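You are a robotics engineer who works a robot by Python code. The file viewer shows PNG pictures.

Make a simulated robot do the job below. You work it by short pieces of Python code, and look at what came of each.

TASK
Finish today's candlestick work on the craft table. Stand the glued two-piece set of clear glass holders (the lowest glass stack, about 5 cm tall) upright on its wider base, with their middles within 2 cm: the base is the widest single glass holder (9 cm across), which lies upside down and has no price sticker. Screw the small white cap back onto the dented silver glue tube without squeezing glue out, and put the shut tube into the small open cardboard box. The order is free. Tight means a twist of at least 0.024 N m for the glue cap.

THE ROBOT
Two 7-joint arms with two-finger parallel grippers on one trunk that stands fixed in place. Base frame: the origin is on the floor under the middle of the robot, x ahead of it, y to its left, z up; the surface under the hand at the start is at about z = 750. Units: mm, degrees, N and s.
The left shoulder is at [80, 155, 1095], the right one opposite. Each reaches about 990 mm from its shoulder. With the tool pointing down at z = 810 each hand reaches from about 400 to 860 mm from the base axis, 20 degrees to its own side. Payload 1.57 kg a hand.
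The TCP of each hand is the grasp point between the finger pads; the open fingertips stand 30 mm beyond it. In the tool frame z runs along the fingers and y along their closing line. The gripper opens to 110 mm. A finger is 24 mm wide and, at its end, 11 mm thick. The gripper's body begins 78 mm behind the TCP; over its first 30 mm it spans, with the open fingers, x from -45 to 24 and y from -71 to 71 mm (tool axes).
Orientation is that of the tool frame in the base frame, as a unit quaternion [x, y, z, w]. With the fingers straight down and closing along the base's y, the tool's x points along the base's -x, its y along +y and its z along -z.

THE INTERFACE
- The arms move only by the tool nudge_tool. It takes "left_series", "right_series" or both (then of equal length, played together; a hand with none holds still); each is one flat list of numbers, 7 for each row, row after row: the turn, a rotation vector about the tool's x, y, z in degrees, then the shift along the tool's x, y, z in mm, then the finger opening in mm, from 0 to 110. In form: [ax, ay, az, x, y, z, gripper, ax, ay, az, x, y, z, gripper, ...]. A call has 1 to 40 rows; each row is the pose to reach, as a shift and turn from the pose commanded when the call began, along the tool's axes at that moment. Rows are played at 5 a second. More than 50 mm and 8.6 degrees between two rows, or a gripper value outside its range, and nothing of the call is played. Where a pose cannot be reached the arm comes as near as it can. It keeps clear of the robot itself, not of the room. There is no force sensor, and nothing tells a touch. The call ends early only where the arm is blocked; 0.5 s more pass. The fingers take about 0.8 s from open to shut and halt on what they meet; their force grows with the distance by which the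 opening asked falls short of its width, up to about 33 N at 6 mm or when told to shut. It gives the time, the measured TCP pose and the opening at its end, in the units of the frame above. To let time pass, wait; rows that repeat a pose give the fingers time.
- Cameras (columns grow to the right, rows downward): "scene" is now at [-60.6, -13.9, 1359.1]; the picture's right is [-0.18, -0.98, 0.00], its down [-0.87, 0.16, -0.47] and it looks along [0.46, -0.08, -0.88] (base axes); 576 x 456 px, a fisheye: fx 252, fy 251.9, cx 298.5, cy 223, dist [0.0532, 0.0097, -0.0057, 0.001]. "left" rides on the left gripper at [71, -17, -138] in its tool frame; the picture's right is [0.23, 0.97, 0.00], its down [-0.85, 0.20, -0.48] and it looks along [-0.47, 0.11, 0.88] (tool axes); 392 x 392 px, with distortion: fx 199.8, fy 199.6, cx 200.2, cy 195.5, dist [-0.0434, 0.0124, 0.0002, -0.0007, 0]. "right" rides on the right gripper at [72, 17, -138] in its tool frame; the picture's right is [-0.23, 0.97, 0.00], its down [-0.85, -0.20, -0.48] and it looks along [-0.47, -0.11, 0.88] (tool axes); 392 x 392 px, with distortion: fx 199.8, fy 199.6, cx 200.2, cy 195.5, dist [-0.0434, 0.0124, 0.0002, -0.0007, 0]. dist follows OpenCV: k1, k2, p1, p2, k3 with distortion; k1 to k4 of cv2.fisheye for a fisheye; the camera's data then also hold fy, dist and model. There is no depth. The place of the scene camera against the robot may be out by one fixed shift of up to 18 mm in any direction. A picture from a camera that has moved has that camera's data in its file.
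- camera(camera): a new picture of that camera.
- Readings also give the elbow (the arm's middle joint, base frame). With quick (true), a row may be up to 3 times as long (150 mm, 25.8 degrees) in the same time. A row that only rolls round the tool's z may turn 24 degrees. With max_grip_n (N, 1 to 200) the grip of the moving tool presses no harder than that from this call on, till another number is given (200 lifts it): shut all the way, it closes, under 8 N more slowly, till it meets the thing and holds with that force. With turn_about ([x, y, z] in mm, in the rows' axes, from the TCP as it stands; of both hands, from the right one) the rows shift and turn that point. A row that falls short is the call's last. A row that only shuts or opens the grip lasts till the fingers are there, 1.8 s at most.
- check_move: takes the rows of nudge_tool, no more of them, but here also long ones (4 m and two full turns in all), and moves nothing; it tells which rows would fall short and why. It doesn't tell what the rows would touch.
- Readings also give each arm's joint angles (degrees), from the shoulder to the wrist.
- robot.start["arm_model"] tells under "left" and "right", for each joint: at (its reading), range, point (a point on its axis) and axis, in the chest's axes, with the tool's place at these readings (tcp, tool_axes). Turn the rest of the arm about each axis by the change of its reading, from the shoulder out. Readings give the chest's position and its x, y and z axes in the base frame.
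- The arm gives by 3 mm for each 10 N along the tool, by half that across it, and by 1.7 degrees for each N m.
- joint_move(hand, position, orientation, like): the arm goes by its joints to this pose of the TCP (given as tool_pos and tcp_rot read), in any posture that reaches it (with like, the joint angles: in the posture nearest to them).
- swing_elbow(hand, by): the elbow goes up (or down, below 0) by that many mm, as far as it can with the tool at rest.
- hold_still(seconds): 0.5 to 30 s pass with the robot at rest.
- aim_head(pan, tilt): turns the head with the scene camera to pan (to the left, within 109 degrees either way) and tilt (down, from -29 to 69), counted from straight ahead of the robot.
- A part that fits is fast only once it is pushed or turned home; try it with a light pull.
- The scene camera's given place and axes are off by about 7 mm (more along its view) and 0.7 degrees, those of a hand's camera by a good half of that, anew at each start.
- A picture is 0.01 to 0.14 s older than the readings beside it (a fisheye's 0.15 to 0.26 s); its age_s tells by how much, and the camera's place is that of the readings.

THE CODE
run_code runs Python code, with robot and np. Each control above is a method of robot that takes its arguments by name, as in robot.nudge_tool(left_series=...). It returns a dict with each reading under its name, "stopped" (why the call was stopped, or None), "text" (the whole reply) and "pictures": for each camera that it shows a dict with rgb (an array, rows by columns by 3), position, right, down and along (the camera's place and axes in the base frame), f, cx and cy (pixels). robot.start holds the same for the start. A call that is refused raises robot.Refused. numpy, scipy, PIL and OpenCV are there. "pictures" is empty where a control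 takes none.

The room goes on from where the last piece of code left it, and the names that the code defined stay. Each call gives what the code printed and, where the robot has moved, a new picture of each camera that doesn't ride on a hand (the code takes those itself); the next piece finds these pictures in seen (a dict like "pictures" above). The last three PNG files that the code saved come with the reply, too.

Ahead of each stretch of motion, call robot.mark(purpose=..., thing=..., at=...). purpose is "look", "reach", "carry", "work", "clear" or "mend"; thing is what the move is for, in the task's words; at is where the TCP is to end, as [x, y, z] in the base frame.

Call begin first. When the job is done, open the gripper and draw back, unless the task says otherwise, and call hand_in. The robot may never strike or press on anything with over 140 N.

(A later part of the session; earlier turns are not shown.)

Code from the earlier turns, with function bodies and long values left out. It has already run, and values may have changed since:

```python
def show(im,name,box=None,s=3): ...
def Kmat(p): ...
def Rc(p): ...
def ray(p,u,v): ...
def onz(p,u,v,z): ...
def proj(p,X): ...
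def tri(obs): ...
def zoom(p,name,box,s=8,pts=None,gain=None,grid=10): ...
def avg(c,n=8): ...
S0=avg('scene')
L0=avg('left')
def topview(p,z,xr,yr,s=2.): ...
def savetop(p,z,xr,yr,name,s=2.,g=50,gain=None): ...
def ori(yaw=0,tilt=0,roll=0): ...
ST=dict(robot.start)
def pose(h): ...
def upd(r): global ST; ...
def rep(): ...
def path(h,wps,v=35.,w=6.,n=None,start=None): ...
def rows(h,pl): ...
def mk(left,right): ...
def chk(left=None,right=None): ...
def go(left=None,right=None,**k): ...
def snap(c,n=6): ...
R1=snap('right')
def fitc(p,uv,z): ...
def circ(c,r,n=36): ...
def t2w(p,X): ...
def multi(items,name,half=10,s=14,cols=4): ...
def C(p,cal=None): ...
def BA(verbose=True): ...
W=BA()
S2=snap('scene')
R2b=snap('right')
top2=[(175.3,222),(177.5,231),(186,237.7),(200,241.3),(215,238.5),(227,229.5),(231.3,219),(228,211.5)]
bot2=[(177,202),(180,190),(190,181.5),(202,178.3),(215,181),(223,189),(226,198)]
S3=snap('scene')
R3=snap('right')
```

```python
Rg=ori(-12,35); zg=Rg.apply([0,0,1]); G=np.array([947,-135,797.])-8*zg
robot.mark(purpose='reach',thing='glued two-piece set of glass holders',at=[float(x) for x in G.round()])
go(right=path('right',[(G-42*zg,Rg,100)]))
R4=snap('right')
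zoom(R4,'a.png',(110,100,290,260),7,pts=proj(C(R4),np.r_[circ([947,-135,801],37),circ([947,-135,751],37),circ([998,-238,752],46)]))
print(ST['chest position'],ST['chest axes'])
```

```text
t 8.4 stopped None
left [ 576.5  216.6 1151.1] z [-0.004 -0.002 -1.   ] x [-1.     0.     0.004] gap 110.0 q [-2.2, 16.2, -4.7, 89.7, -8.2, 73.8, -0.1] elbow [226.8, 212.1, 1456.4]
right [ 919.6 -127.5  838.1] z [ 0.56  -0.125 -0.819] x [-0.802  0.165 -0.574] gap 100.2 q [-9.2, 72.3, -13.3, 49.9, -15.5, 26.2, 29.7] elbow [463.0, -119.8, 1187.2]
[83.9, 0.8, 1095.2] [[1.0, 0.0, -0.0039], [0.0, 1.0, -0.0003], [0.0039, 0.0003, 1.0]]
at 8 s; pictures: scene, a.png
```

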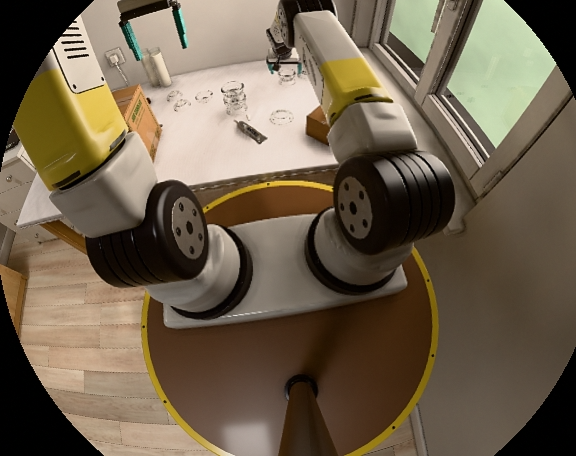

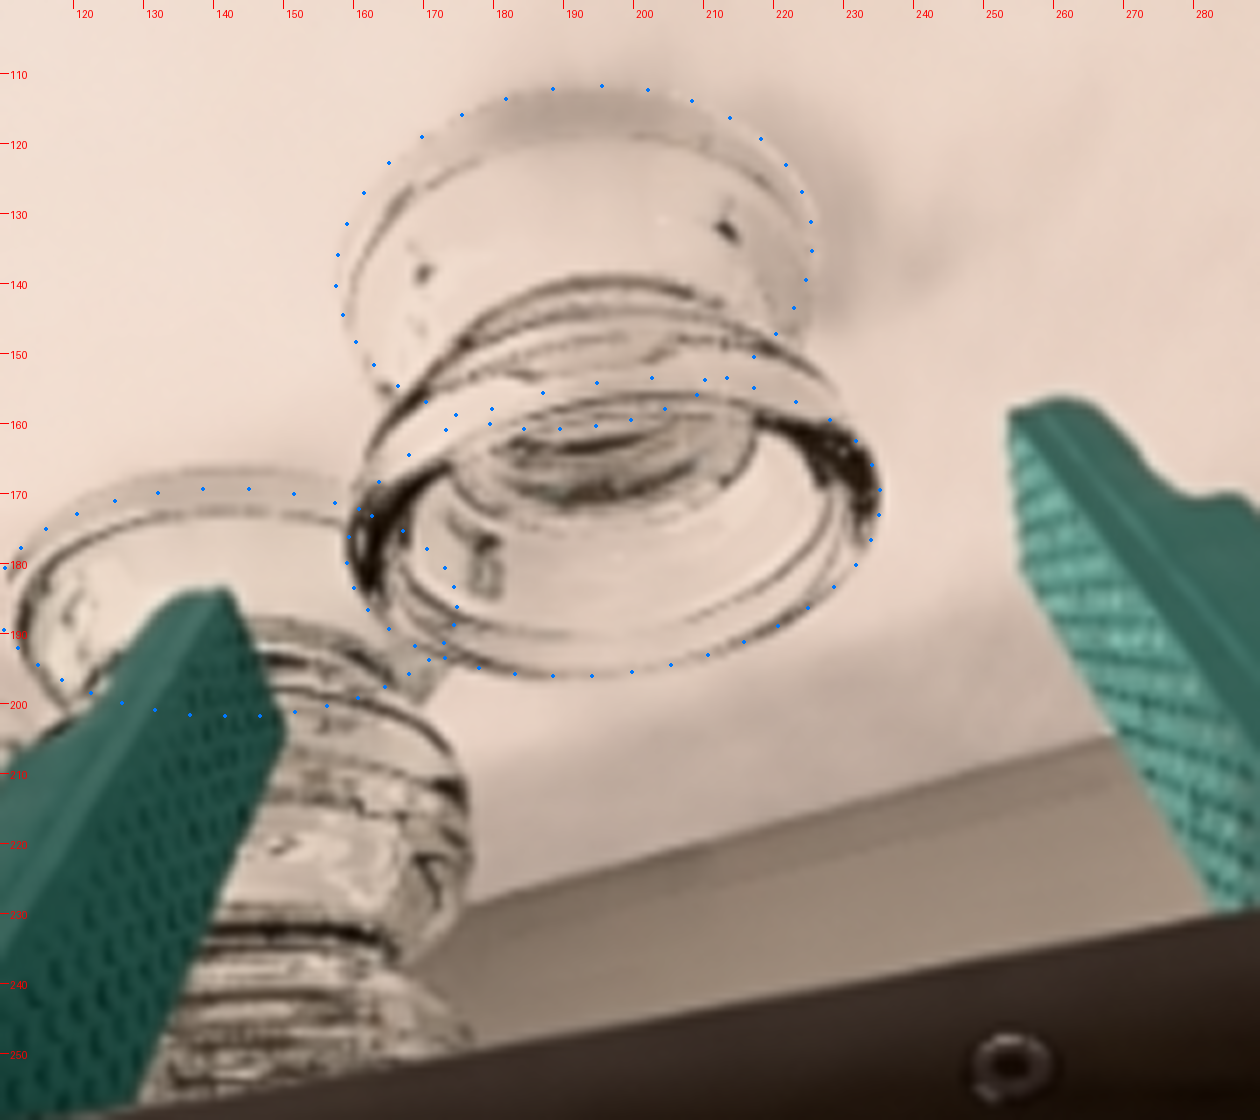

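```python
pl=path('right',[(G,Rg,92)],v=16)
go(right=pl+[(G,Rg,0)],max_grip_n=22)
R5=snap('right')
zoom(R5,'a.png',(100,60,300,260),6,pts=proj(C(R5),np.r_[circ([947,-135,801],37),circ([947,-135,751],37)]))
```

```text
t 11.3 stopped None
left [ 576.5  216.6 1151.1] z [-0.004 -0.002 -1.   ] x [-1.     0.     0.004] gap 110.0 q [-2.2, 16.2, -4.7, 89.7, -8.2, 73.8, -0.1] elbow [226.8, 212.1, 1456.4]
right [ 943.2 -132.4  802.8] z [ 0.561 -0.115 -0.82 ] x [-0.801  0.174 -0.573] gap 75.6 q [-5.8, 81.4, -10.8, 34.9, -14.6, 31.4, 26.8] elbow [470.6, -124.8, 1122.9]
at 11 s; pictures: scene, a.png
```

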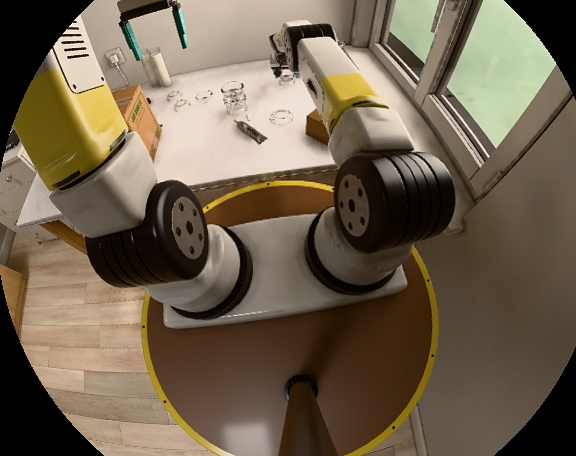

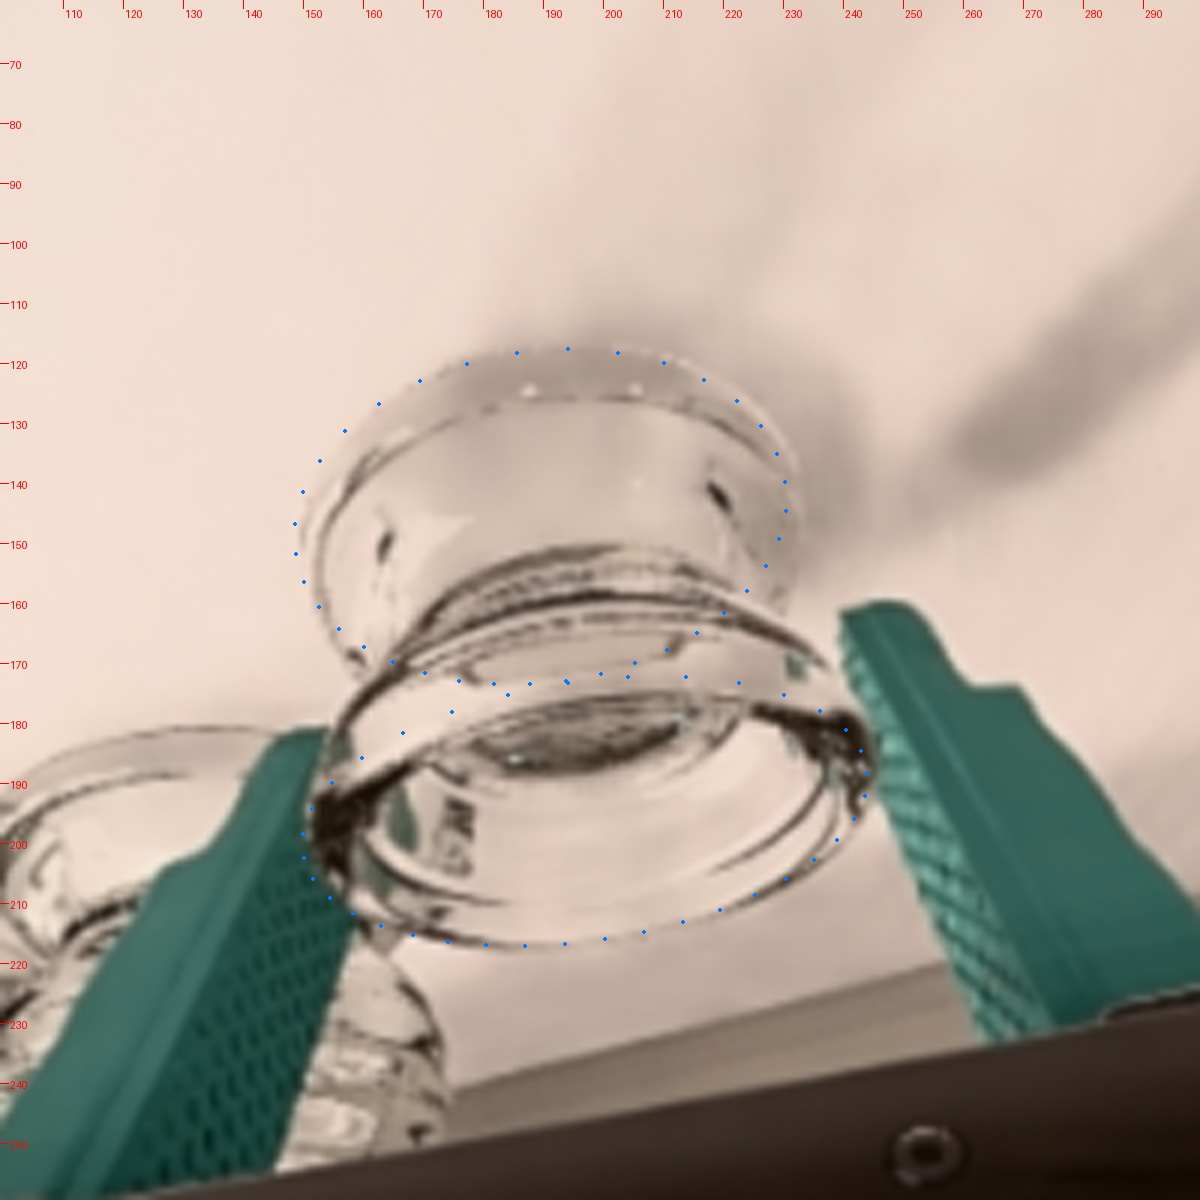

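```python
p,R=pose('right')
setb=R.inv().apply(np.array([947,-134.3,750.])-p)   # set's bottom centre in the tool frame
print(setb)
Rp=ori(5,35)
def tcp_for(bottom,R): return np.array(bottom,float)-R.apply(setb)
H=tcp_for([693,-78,802],Rp)
robot.mark(purpose='carry',thing='glued two-piece set of glass holders',at=[float(x) for x in tcp_for([693,-78,778],Rp).round()])
pl=path('right',[(p+[-10,3,40],R,0),(p+[-110,28,62],ori(-5,35),0),(H,Rp,0)],v=26)
chk(right=pl)
go(right=pl)
R6=snap('right'); S6=snap('scene')
b=t2w(R6,setb); print(b)
zoom(R6,'a.png',(110,50,280,230),7,pts=proj(C(R6),np.r_[circ(b+[0,0,51],37),circ(b,37),circ([693,-78,751],45.5)]),gain=(60,250))
```

```text
[26.86709036 -1.34706247 45.6315119 ]
every row is in reach
t 15.6 stopped None
left [ 575.9  217.3 1151.1] z [-0.004 -0.002 -1.   ] x [-1.     0.     0.004] gap 110.0 q [-2.2, 16.3, -4.7, 89.6, -8.2, 73.8, -0.1] elbow [228.6, 213.2, 1455.9]
right [687.7 -79.6 855. ] z [ 0.571  0.052 -0.82 ] x [-0.817 -0.072 -0.573] gap 75.6 q [-24.7, 46.1, -22.6, 113.7, -18.5, -12.1, 24.8] elbow [362.2, -81.3, 1354.8]
[691.91610616 -80.49939303 802.20506141]
at 16 s; pictures: scene, a.png
```

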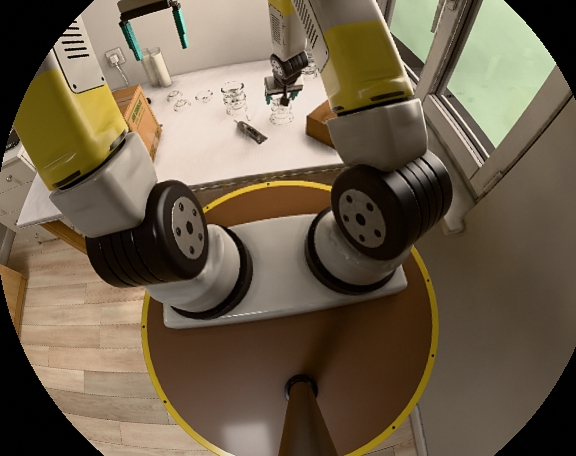

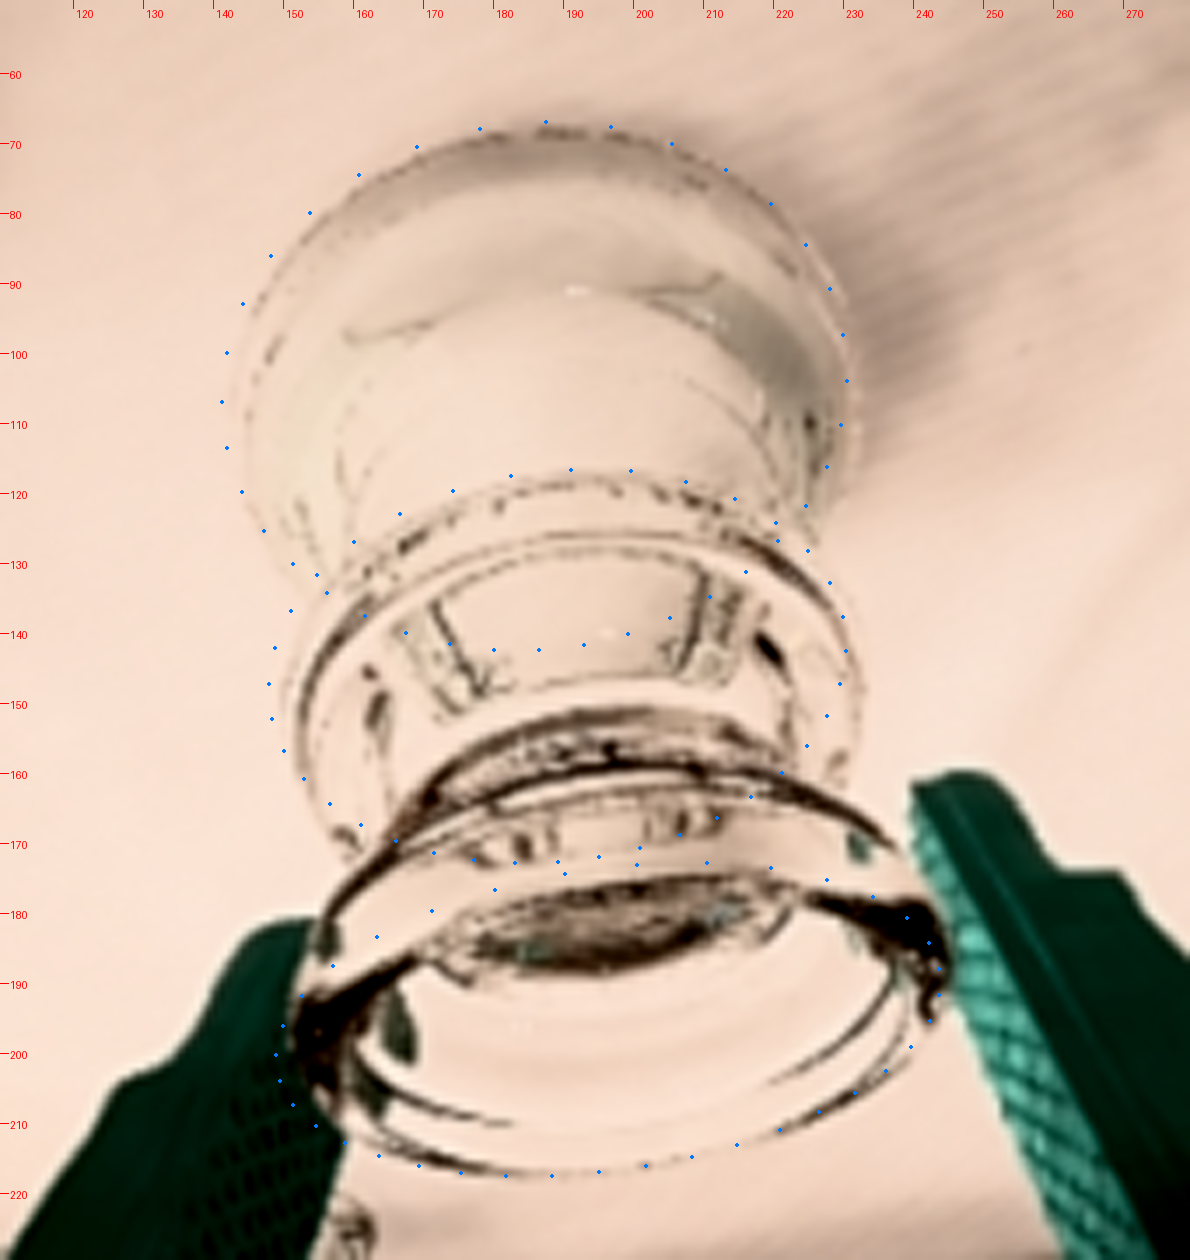

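```python
ring=[(157.6,117),(159,107),(172,95.5),(192,91),(202,92.5),(213,98.5),(220,112)]
for z in (770,774,778,782): print(z,fitc(C(R6),ring,z))
out=[(188,68.3),(170,72.5),(153,84),(145.5,96),(143,109),(147,124),(228,90.5),(232.3,108),(219,78),(203,70)]
for z in (750,752,755): print('out',z,fitc(C(R6),out,z))
ring1=[(240,94.8),(228,100),(223,104),(217,115),(217,126),(222,134.5),(236,142),(250,141),(261,127),(262.5,118),(260,108),(255,99)]
for z in (770,774,778,782): print('R1',z,fitc(C(R1),ring1,z))
zoom(R6,'a.png',(135,60,245,150),11,gain=(150,245))
zoom(S6,'b.png',(255,80,310,135),20,gain=True,pts=proj(C(S6),np.r_[circ([693,-78,751],45.5,18),circ([693,-78,776],33,18)]))
zoom(R6,'c.png',(0,0,392,392),3,grid=20)
```

```text
770 (array([686.5, -76.9,  30.1]), np.float64(0.7))
774 (array([683. , -76.8,  29.3]), np.float64(0.7))
778 (array([679.4, -76.7,  28.5]), np.float64(0.7))
782 (array([675.8, -76.6,  27.8]), np.float64(0.7))
out 750 (array([695.9, -76.7,  46.2]), np.float64(0.9))
out 752 (array([694.2, -76.6,  45.6]), np.float64(0.9))
out 755 (array([691.7, -76.6,  44.8]), np.float64(0.8))
R1 770 (array([690. , -79.7,  30.9]), np.float64(2.9))
R1 774 (array([688.5, -80.3,  30.5]), np.float64(2.8))
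R1 778 (array([687.1, -80.9,  30. ]), np.float64(2.8))
R1 782 (array([685.6, -81.6,  29.5]), np.float64(2.8))
at 16 s; pictures: a.png, b.png, c.png
```

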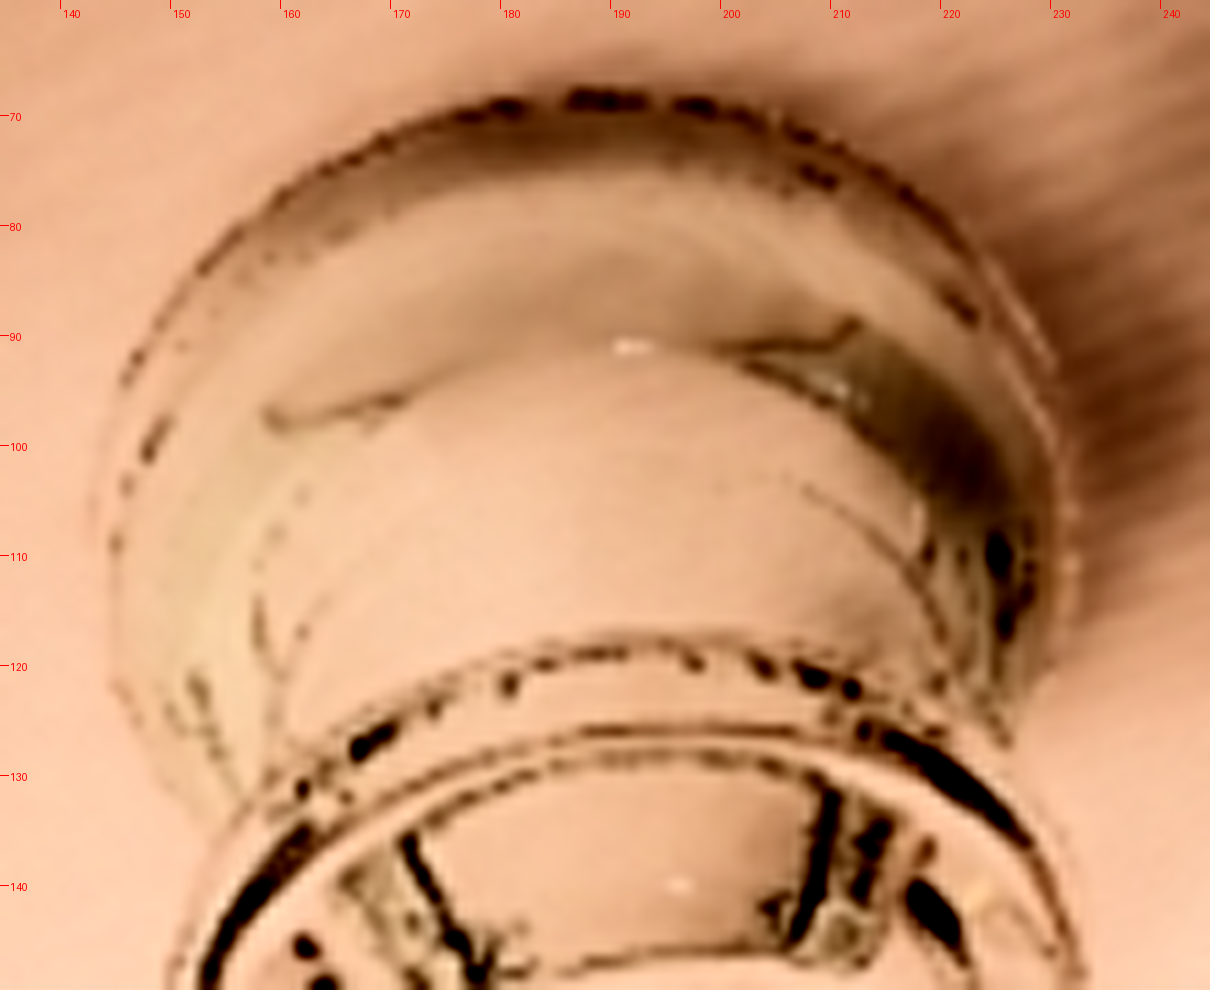

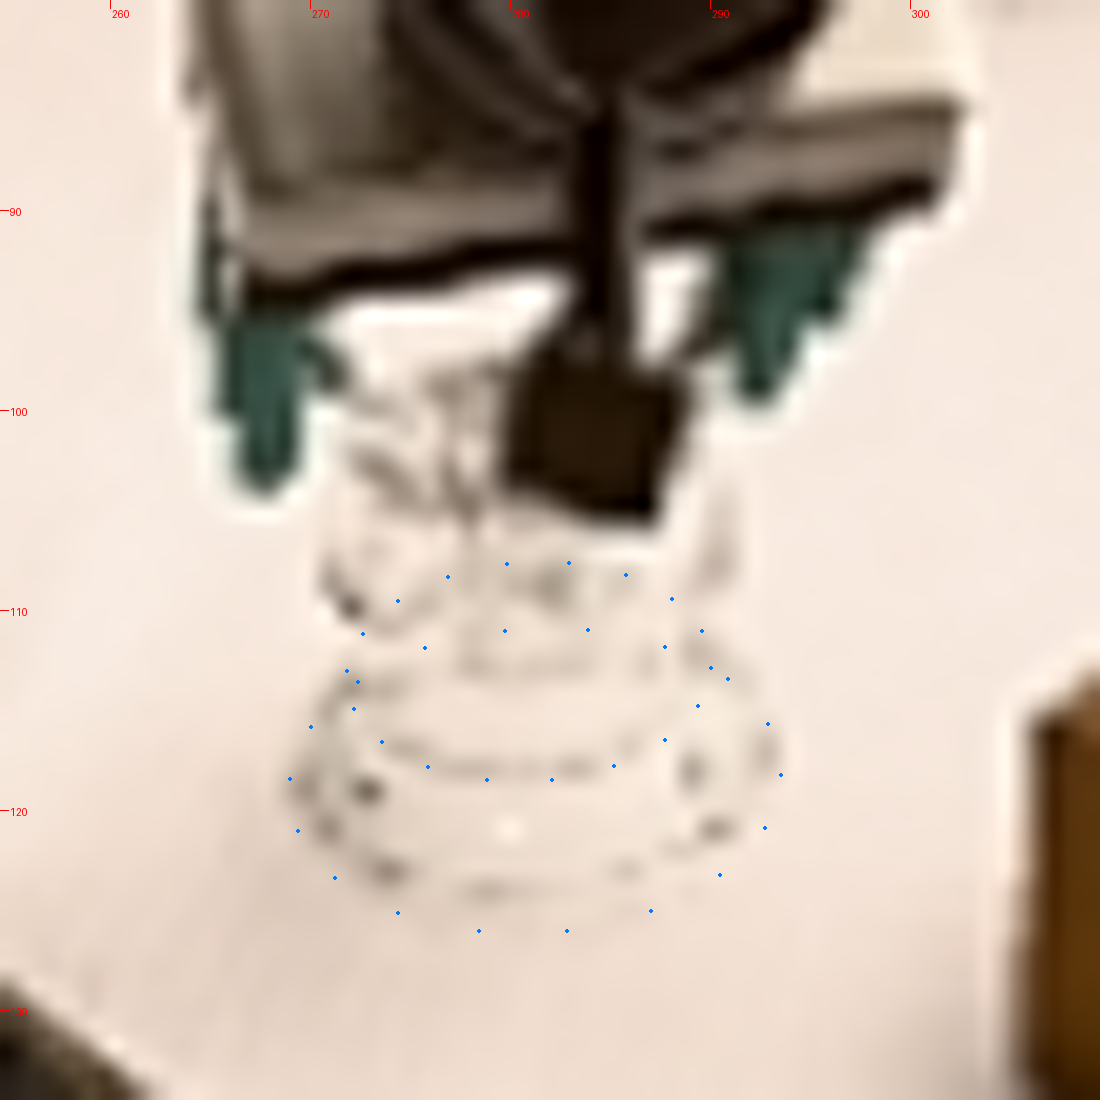

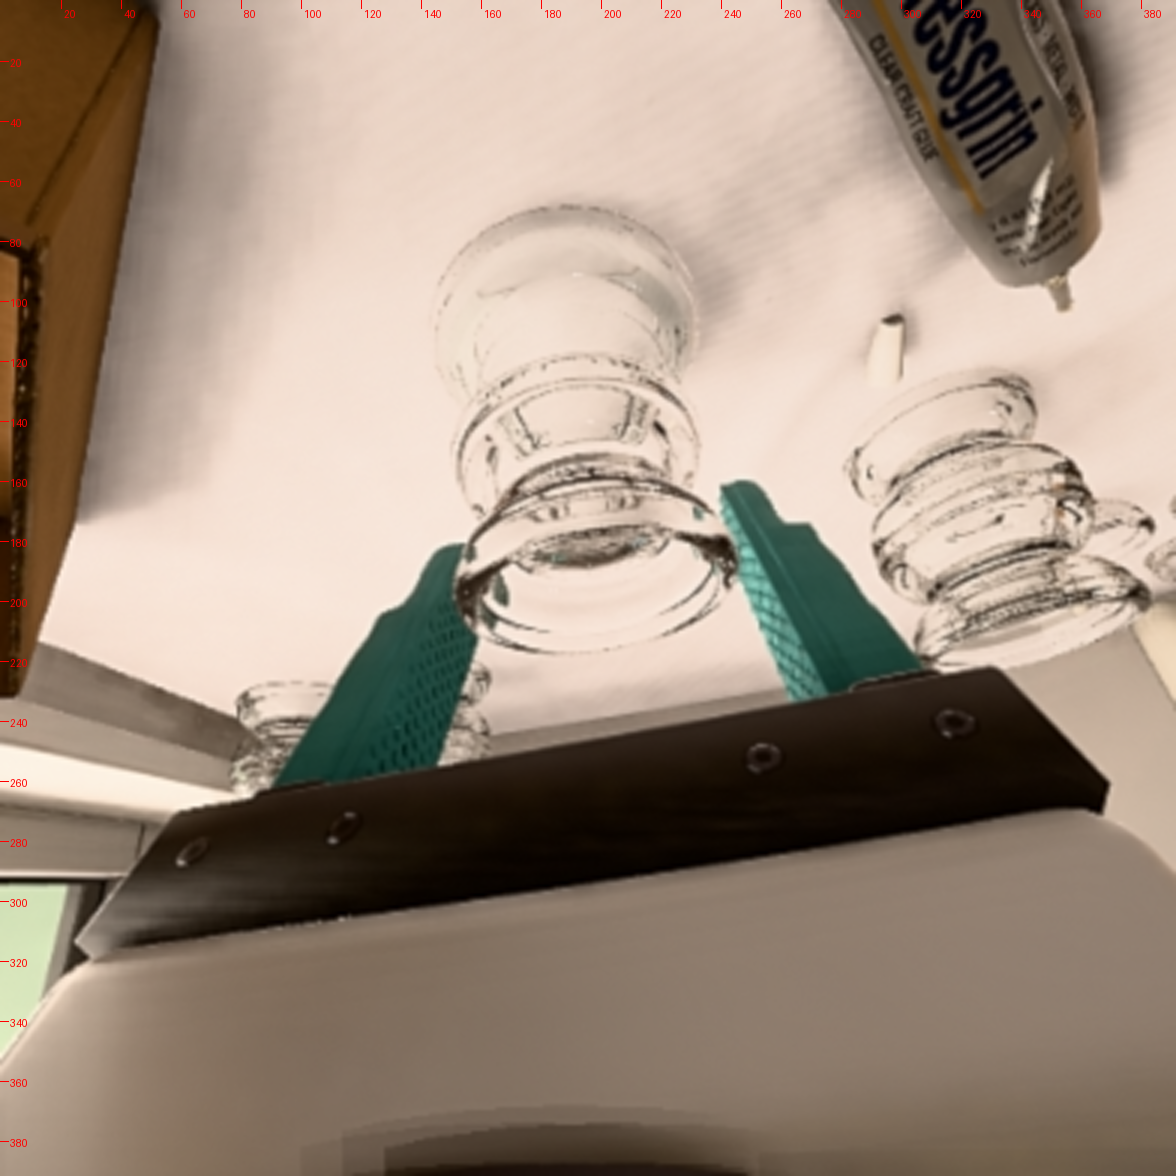

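```python
setb=setb+np.array([-0.5,1.0,0])
T=tcp_for([694,-76.8,775],Rp); print(T)
pl=path('right',[(T+[0,0,7],Rp,0)],v=9)+[(T+[0,0,k],Rp,0) for k in (5,3,1.5,0)]
go(right=pl)
R7=snap('right')
b=t2w(R7,setb); print(b)
zoom(R7,'a.png',(110,60,280,230),7,pts=proj(C(R7),np.r_[circ(b+[0,0,51],37.5),circ(b,37.5),circ([694,-76.8,752],45.5)]),gain=(60,250))
```

```text
[689.41265487 -76.85295251 827.50268798]
t 17.7 stopped None
left [ 575.7  217.6 1151.2] z [-0.004 -0.002 -1.   ] x [-1.     0.     0.004] gap 110.0 q [-2.2, 16.4, -4.7, 89.5, -8.2, 73.8, -0.1] elbow [230.1, 211.7, 1454.8]
right [688.  -74.3 833.1] z [ 0.58   0.045 -0.814] x [-0.81  -0.074 -0.581] gap 75.6 q [-26.5, 50.2, -24.7, 112.8, -19.2, -15.0, 27.9] elbow [376.8, -61.2, 1339.5]
[693.1166911  -74.55418138 780.64684329]
at 18 s; pictures: scene, a.png
```

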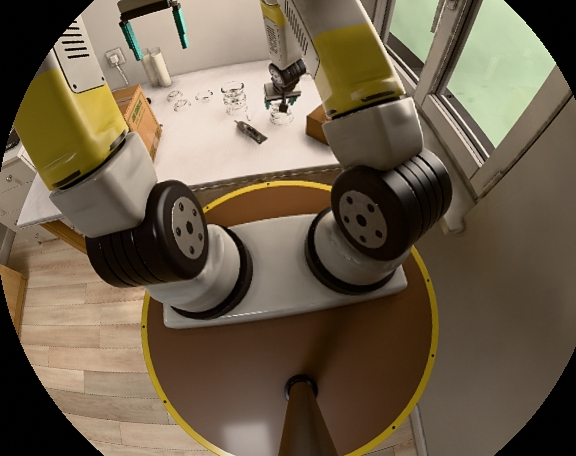

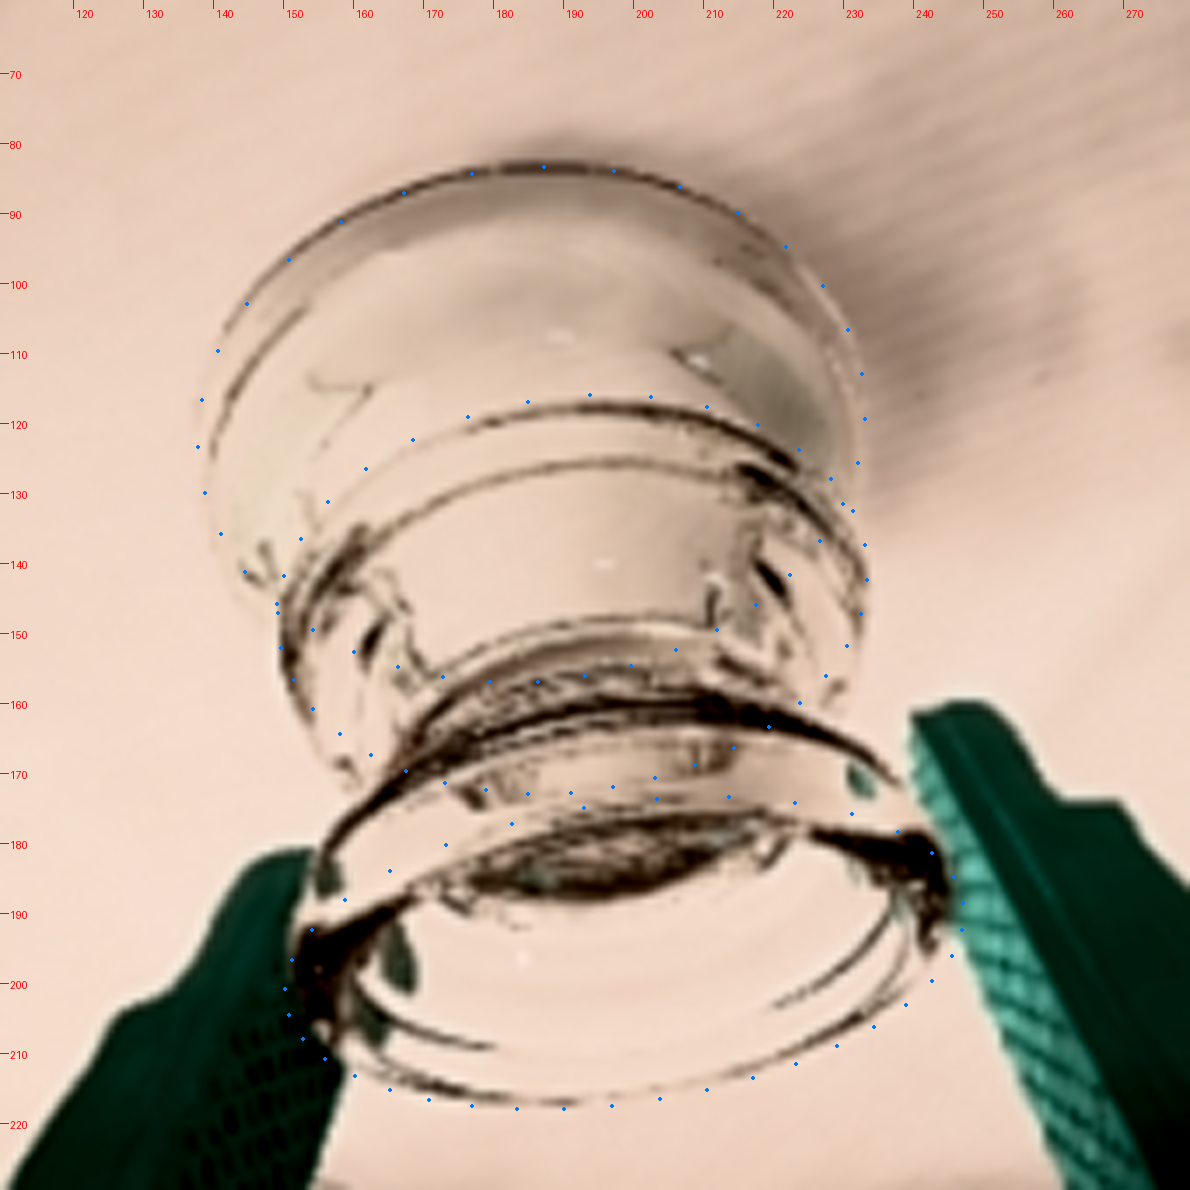

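```python
multi([(R6,354,102,'R6 tip'),(R6,297,106,'R6 cap'),(R1,371.5,99,'R1 tip'),(R1,324.5,110.3,'R1 cap'),
(R1,346.3,46,'R1 dot'),(R6,344.5,33.5,'R6 dot'),(R1,339.5,73,'R1 y'),(R6,326,70,'R6 y')],'a.png',half=12,s=12)
ta=(W['taila']+W['tailb'])/2; tip=W['tip']; ax=(tip-ta)/np.linalg.norm(tip-ta); print(ta,ax,np.linalg.norm(tip-ta),np.degrees(np.arctan2(ax[1],ax[0])),np.degrees(np.arcsin(ax[2])))
def frame(a):
    a=a/np.linalg.norm(a); u=np.cross([0,0,1],a)
    if np.linalg.norm(u)<1e-6: u=np.array([0,1.,0])
    u/=np.linalg.norm(u); return a,u,np.cross(a,u)
def ring3(c,a,r,n=16,r2=None):
    a,u,w=frame(np.array(a,float)); t=np.linspace(0,2*np.pi,n,endpoint=False)
    return np.array(c)+r*np.outer(np.cos(t),u)+(r if r2 is None else r2)*np.outer(np.sin(t),w)
pts=np.r_[ring3(ta+ax*126,ax,14.5),ring3(ta+ax*133,ax,4.5,8),[tip],[ta+ax*k for k in range(0,130,10)]]
zoom(R1,'b.png',(275,0,385,140),8,pts=proj(C(R1),pts))
zoom(R6,'c.png',(270,0,380,140),8,pts=proj(C(R6),pts))
```

```text
[584.13098244  -2.31412118 749.92533492] [0.7697629  0.62915743 0.10782398] 153.88004132320378 39.260477378965064 6.189892948438035
at 18 s; pictures: a.png, b.png, c.png
```

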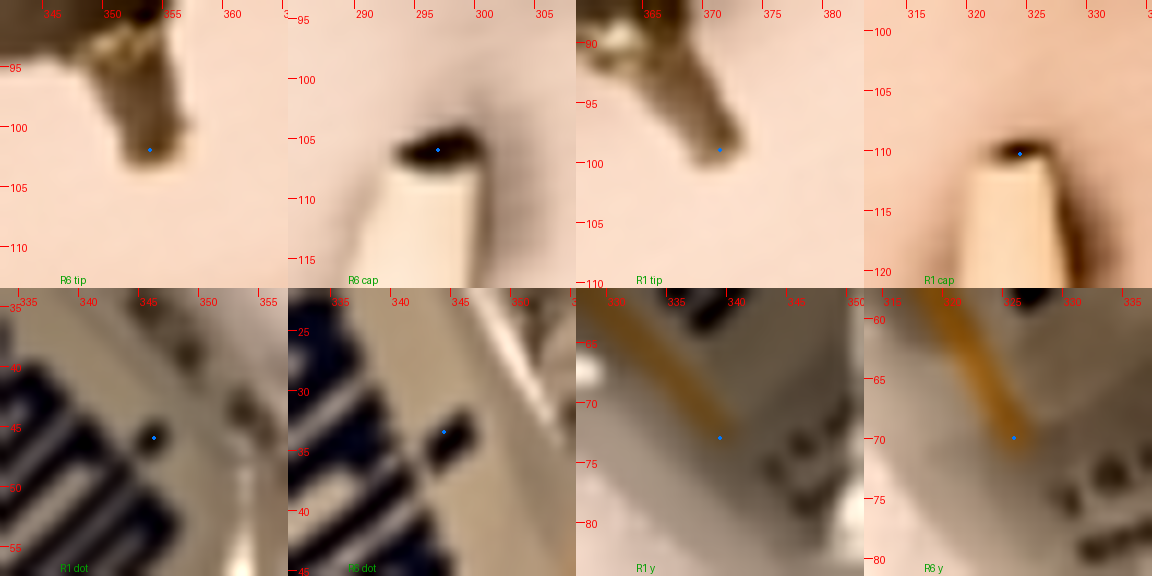

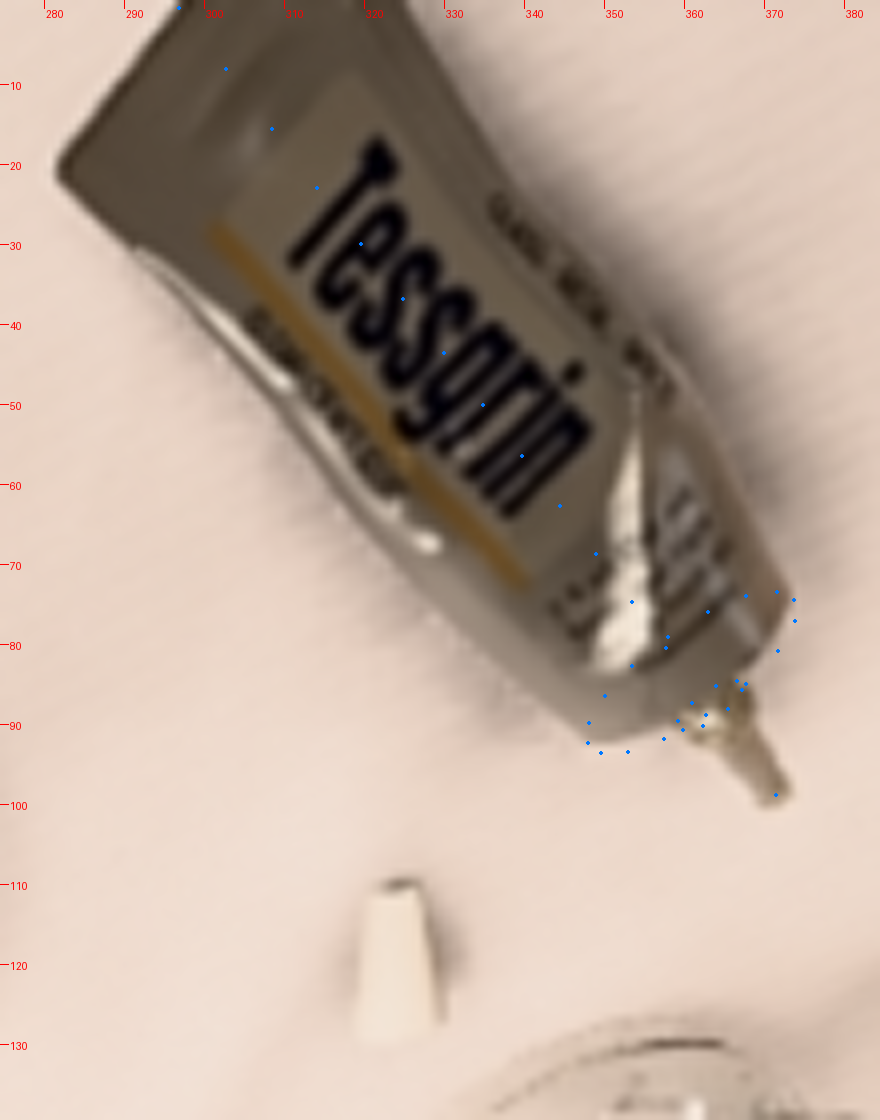

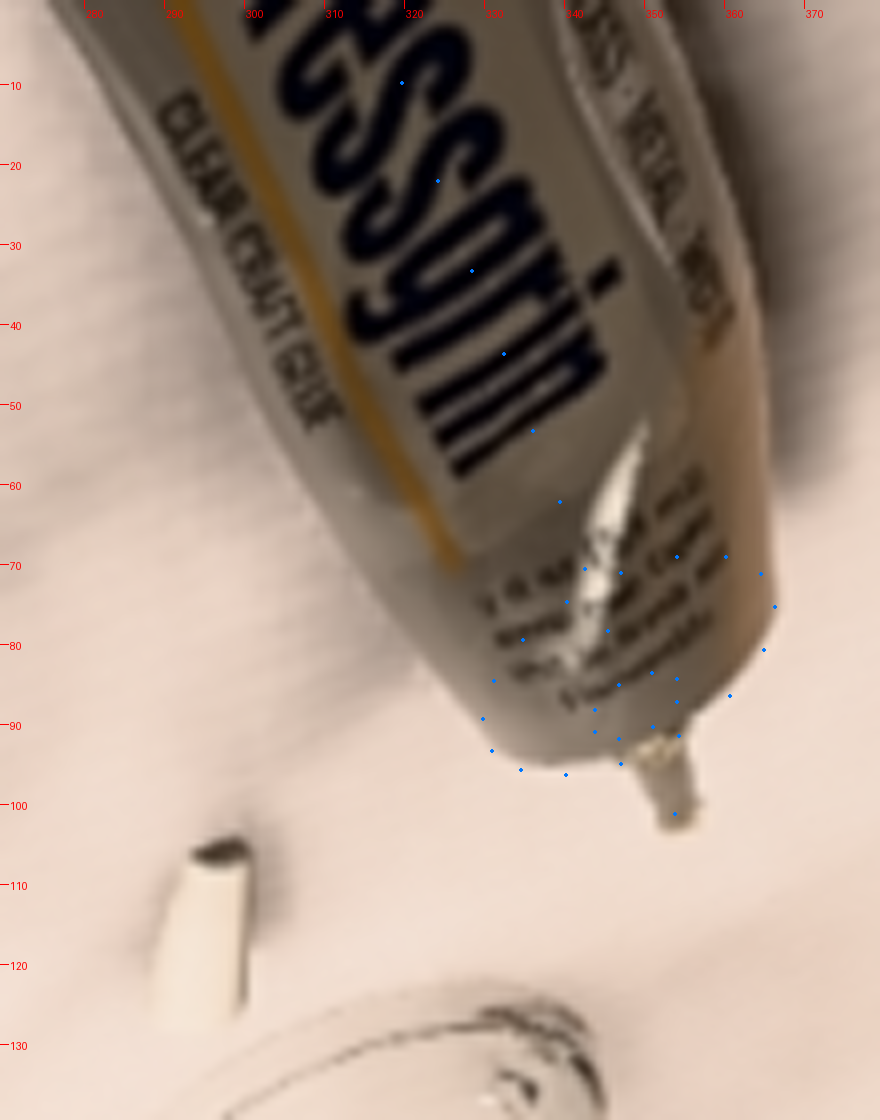

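```python
p,R=pose('right'); zt=R.apply([0,0,1])
robot.mark(purpose='clear',thing='glued two-piece set of glass holders',at=[float(x) for x in (p-60*zt).round()])
go(right=[(p+[0,0,3.5],R,0),(p+[0,0,4.5],R,100)])
Rt=ori(39.3,6.2); ztb=Rt.apply([0,0,1]); GT=ta+110*ax-22*ztb
robot.mark(purpose='reach',thing='glue tube',at=[float(x) for x in GT.round()])
p,R=pose('right')
pl=path('right',[(p-45*zt+[0,0,10],R,100),([645,-15,892],ori(20,22),85),(GT-62*ztb,Rt,54)],v=30)
chk(right=pl); go(right=pl)
R8=snap('right');S8=snap('scene')
zoom(R8,'a.png',(0,0,392,392),3,grid=20,pts=proj(C(R8),pts))
zoom(S8,'b.png',(210,60,320,150),11,gain=True)
```

```text
t 18.7 stopped None
left [ 575.9  217.4 1151.1] z [-0.004 -0.002 -1.   ] x [-1.     0.     0.004] gap 110.0 q [-2.2, 16.3, -4.7, 89.6, -8.2, 73.8, -0.1] elbow [226.6, 207.6, 1458.5]
right [688.5 -75.1 831.2] z [ 0.572  0.049 -0.819] x [-0.816 -0.07  -0.574] gap 99.6 q [-25.8, 49.8, -24.0, 112.8, -19.7, -14.7, 28.0] elbow [377.4, -67.3, 1337.6]
every row is in reach
t 22.5 stopped None
left [ 575.8  217.5 1151.2] z [-0.004 -0.002 -1.   ] x [-1.     0.     0.004] gap 110.0 q [-2.2, 16.3, -4.7, 89.6, -8.2, 73.8, -0.1] elbow [226.6, 207.6, 1458.5]
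right [662.4  60.3 846.2] z [ 0.085  0.066 -0.994] x [-0.77  -0.628 -0.107] gap 54.2 q [-10.5, 54.0, 13.7, 86.6, -28.1, 40.3, 0.4] elbow [409.3, -112.5, 1305.2]
at 23 s; pictures: scene, a.png, b.png
```

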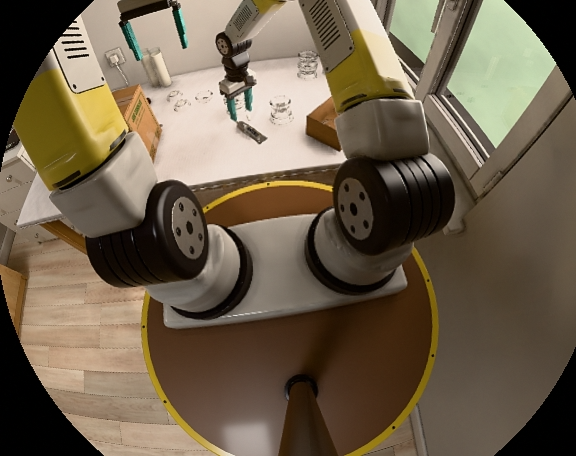

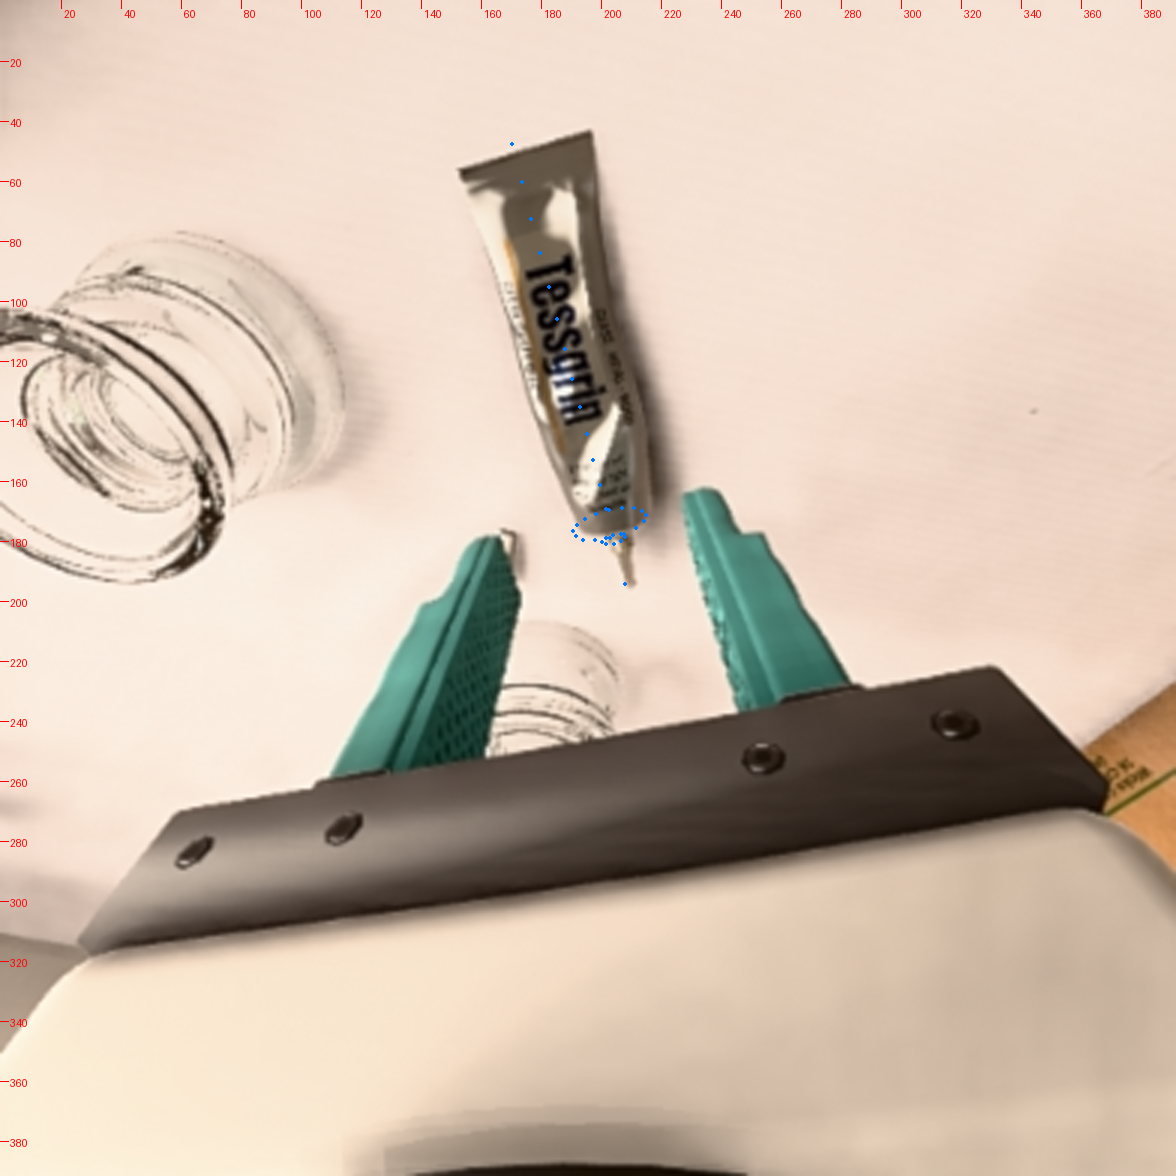

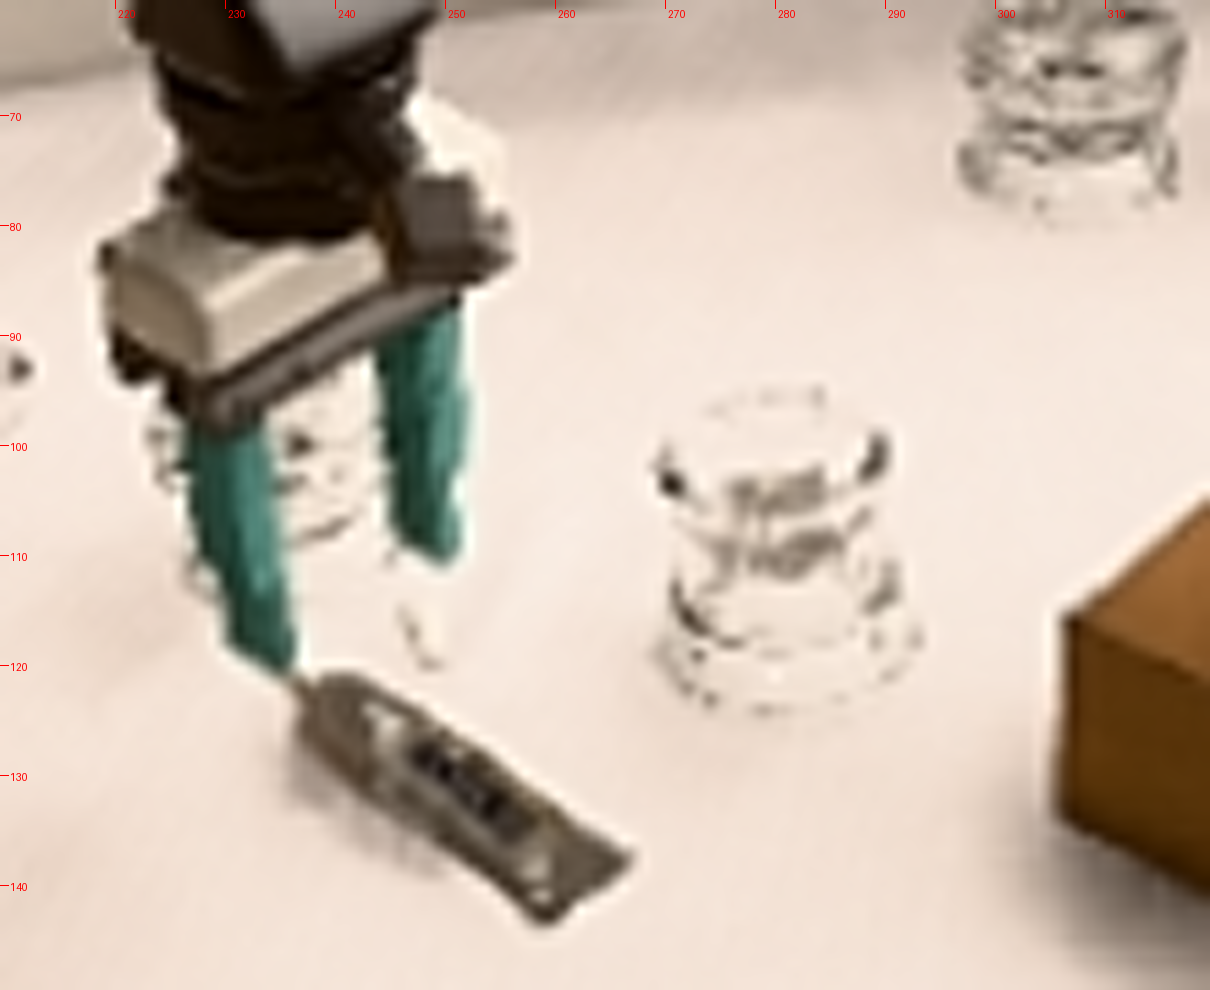

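```python
multi([(R8,152,56,'tb'),(R8,196.5,42.7,'ta'),(R8,209.5,194.5,'tip'),(R8,168,176,'cap'),
(R8,201,131.5,'dot'),(R8,344,136.3,'speck'),(R8,227,164,'f++'),(R8,166,177,'f+-'),(L0,196.5,116,'L0 speck')],'a.png',half=12,s=12)
zoom(R8,'b.png',(140,30,240,205),7,grid=10)
print(proj(C(L0),onz(C(R8),344,136.3,751)))
```

```text
[[196.15038544 116.58989349]]
at 23 s; pictures: a.png, b.png
```

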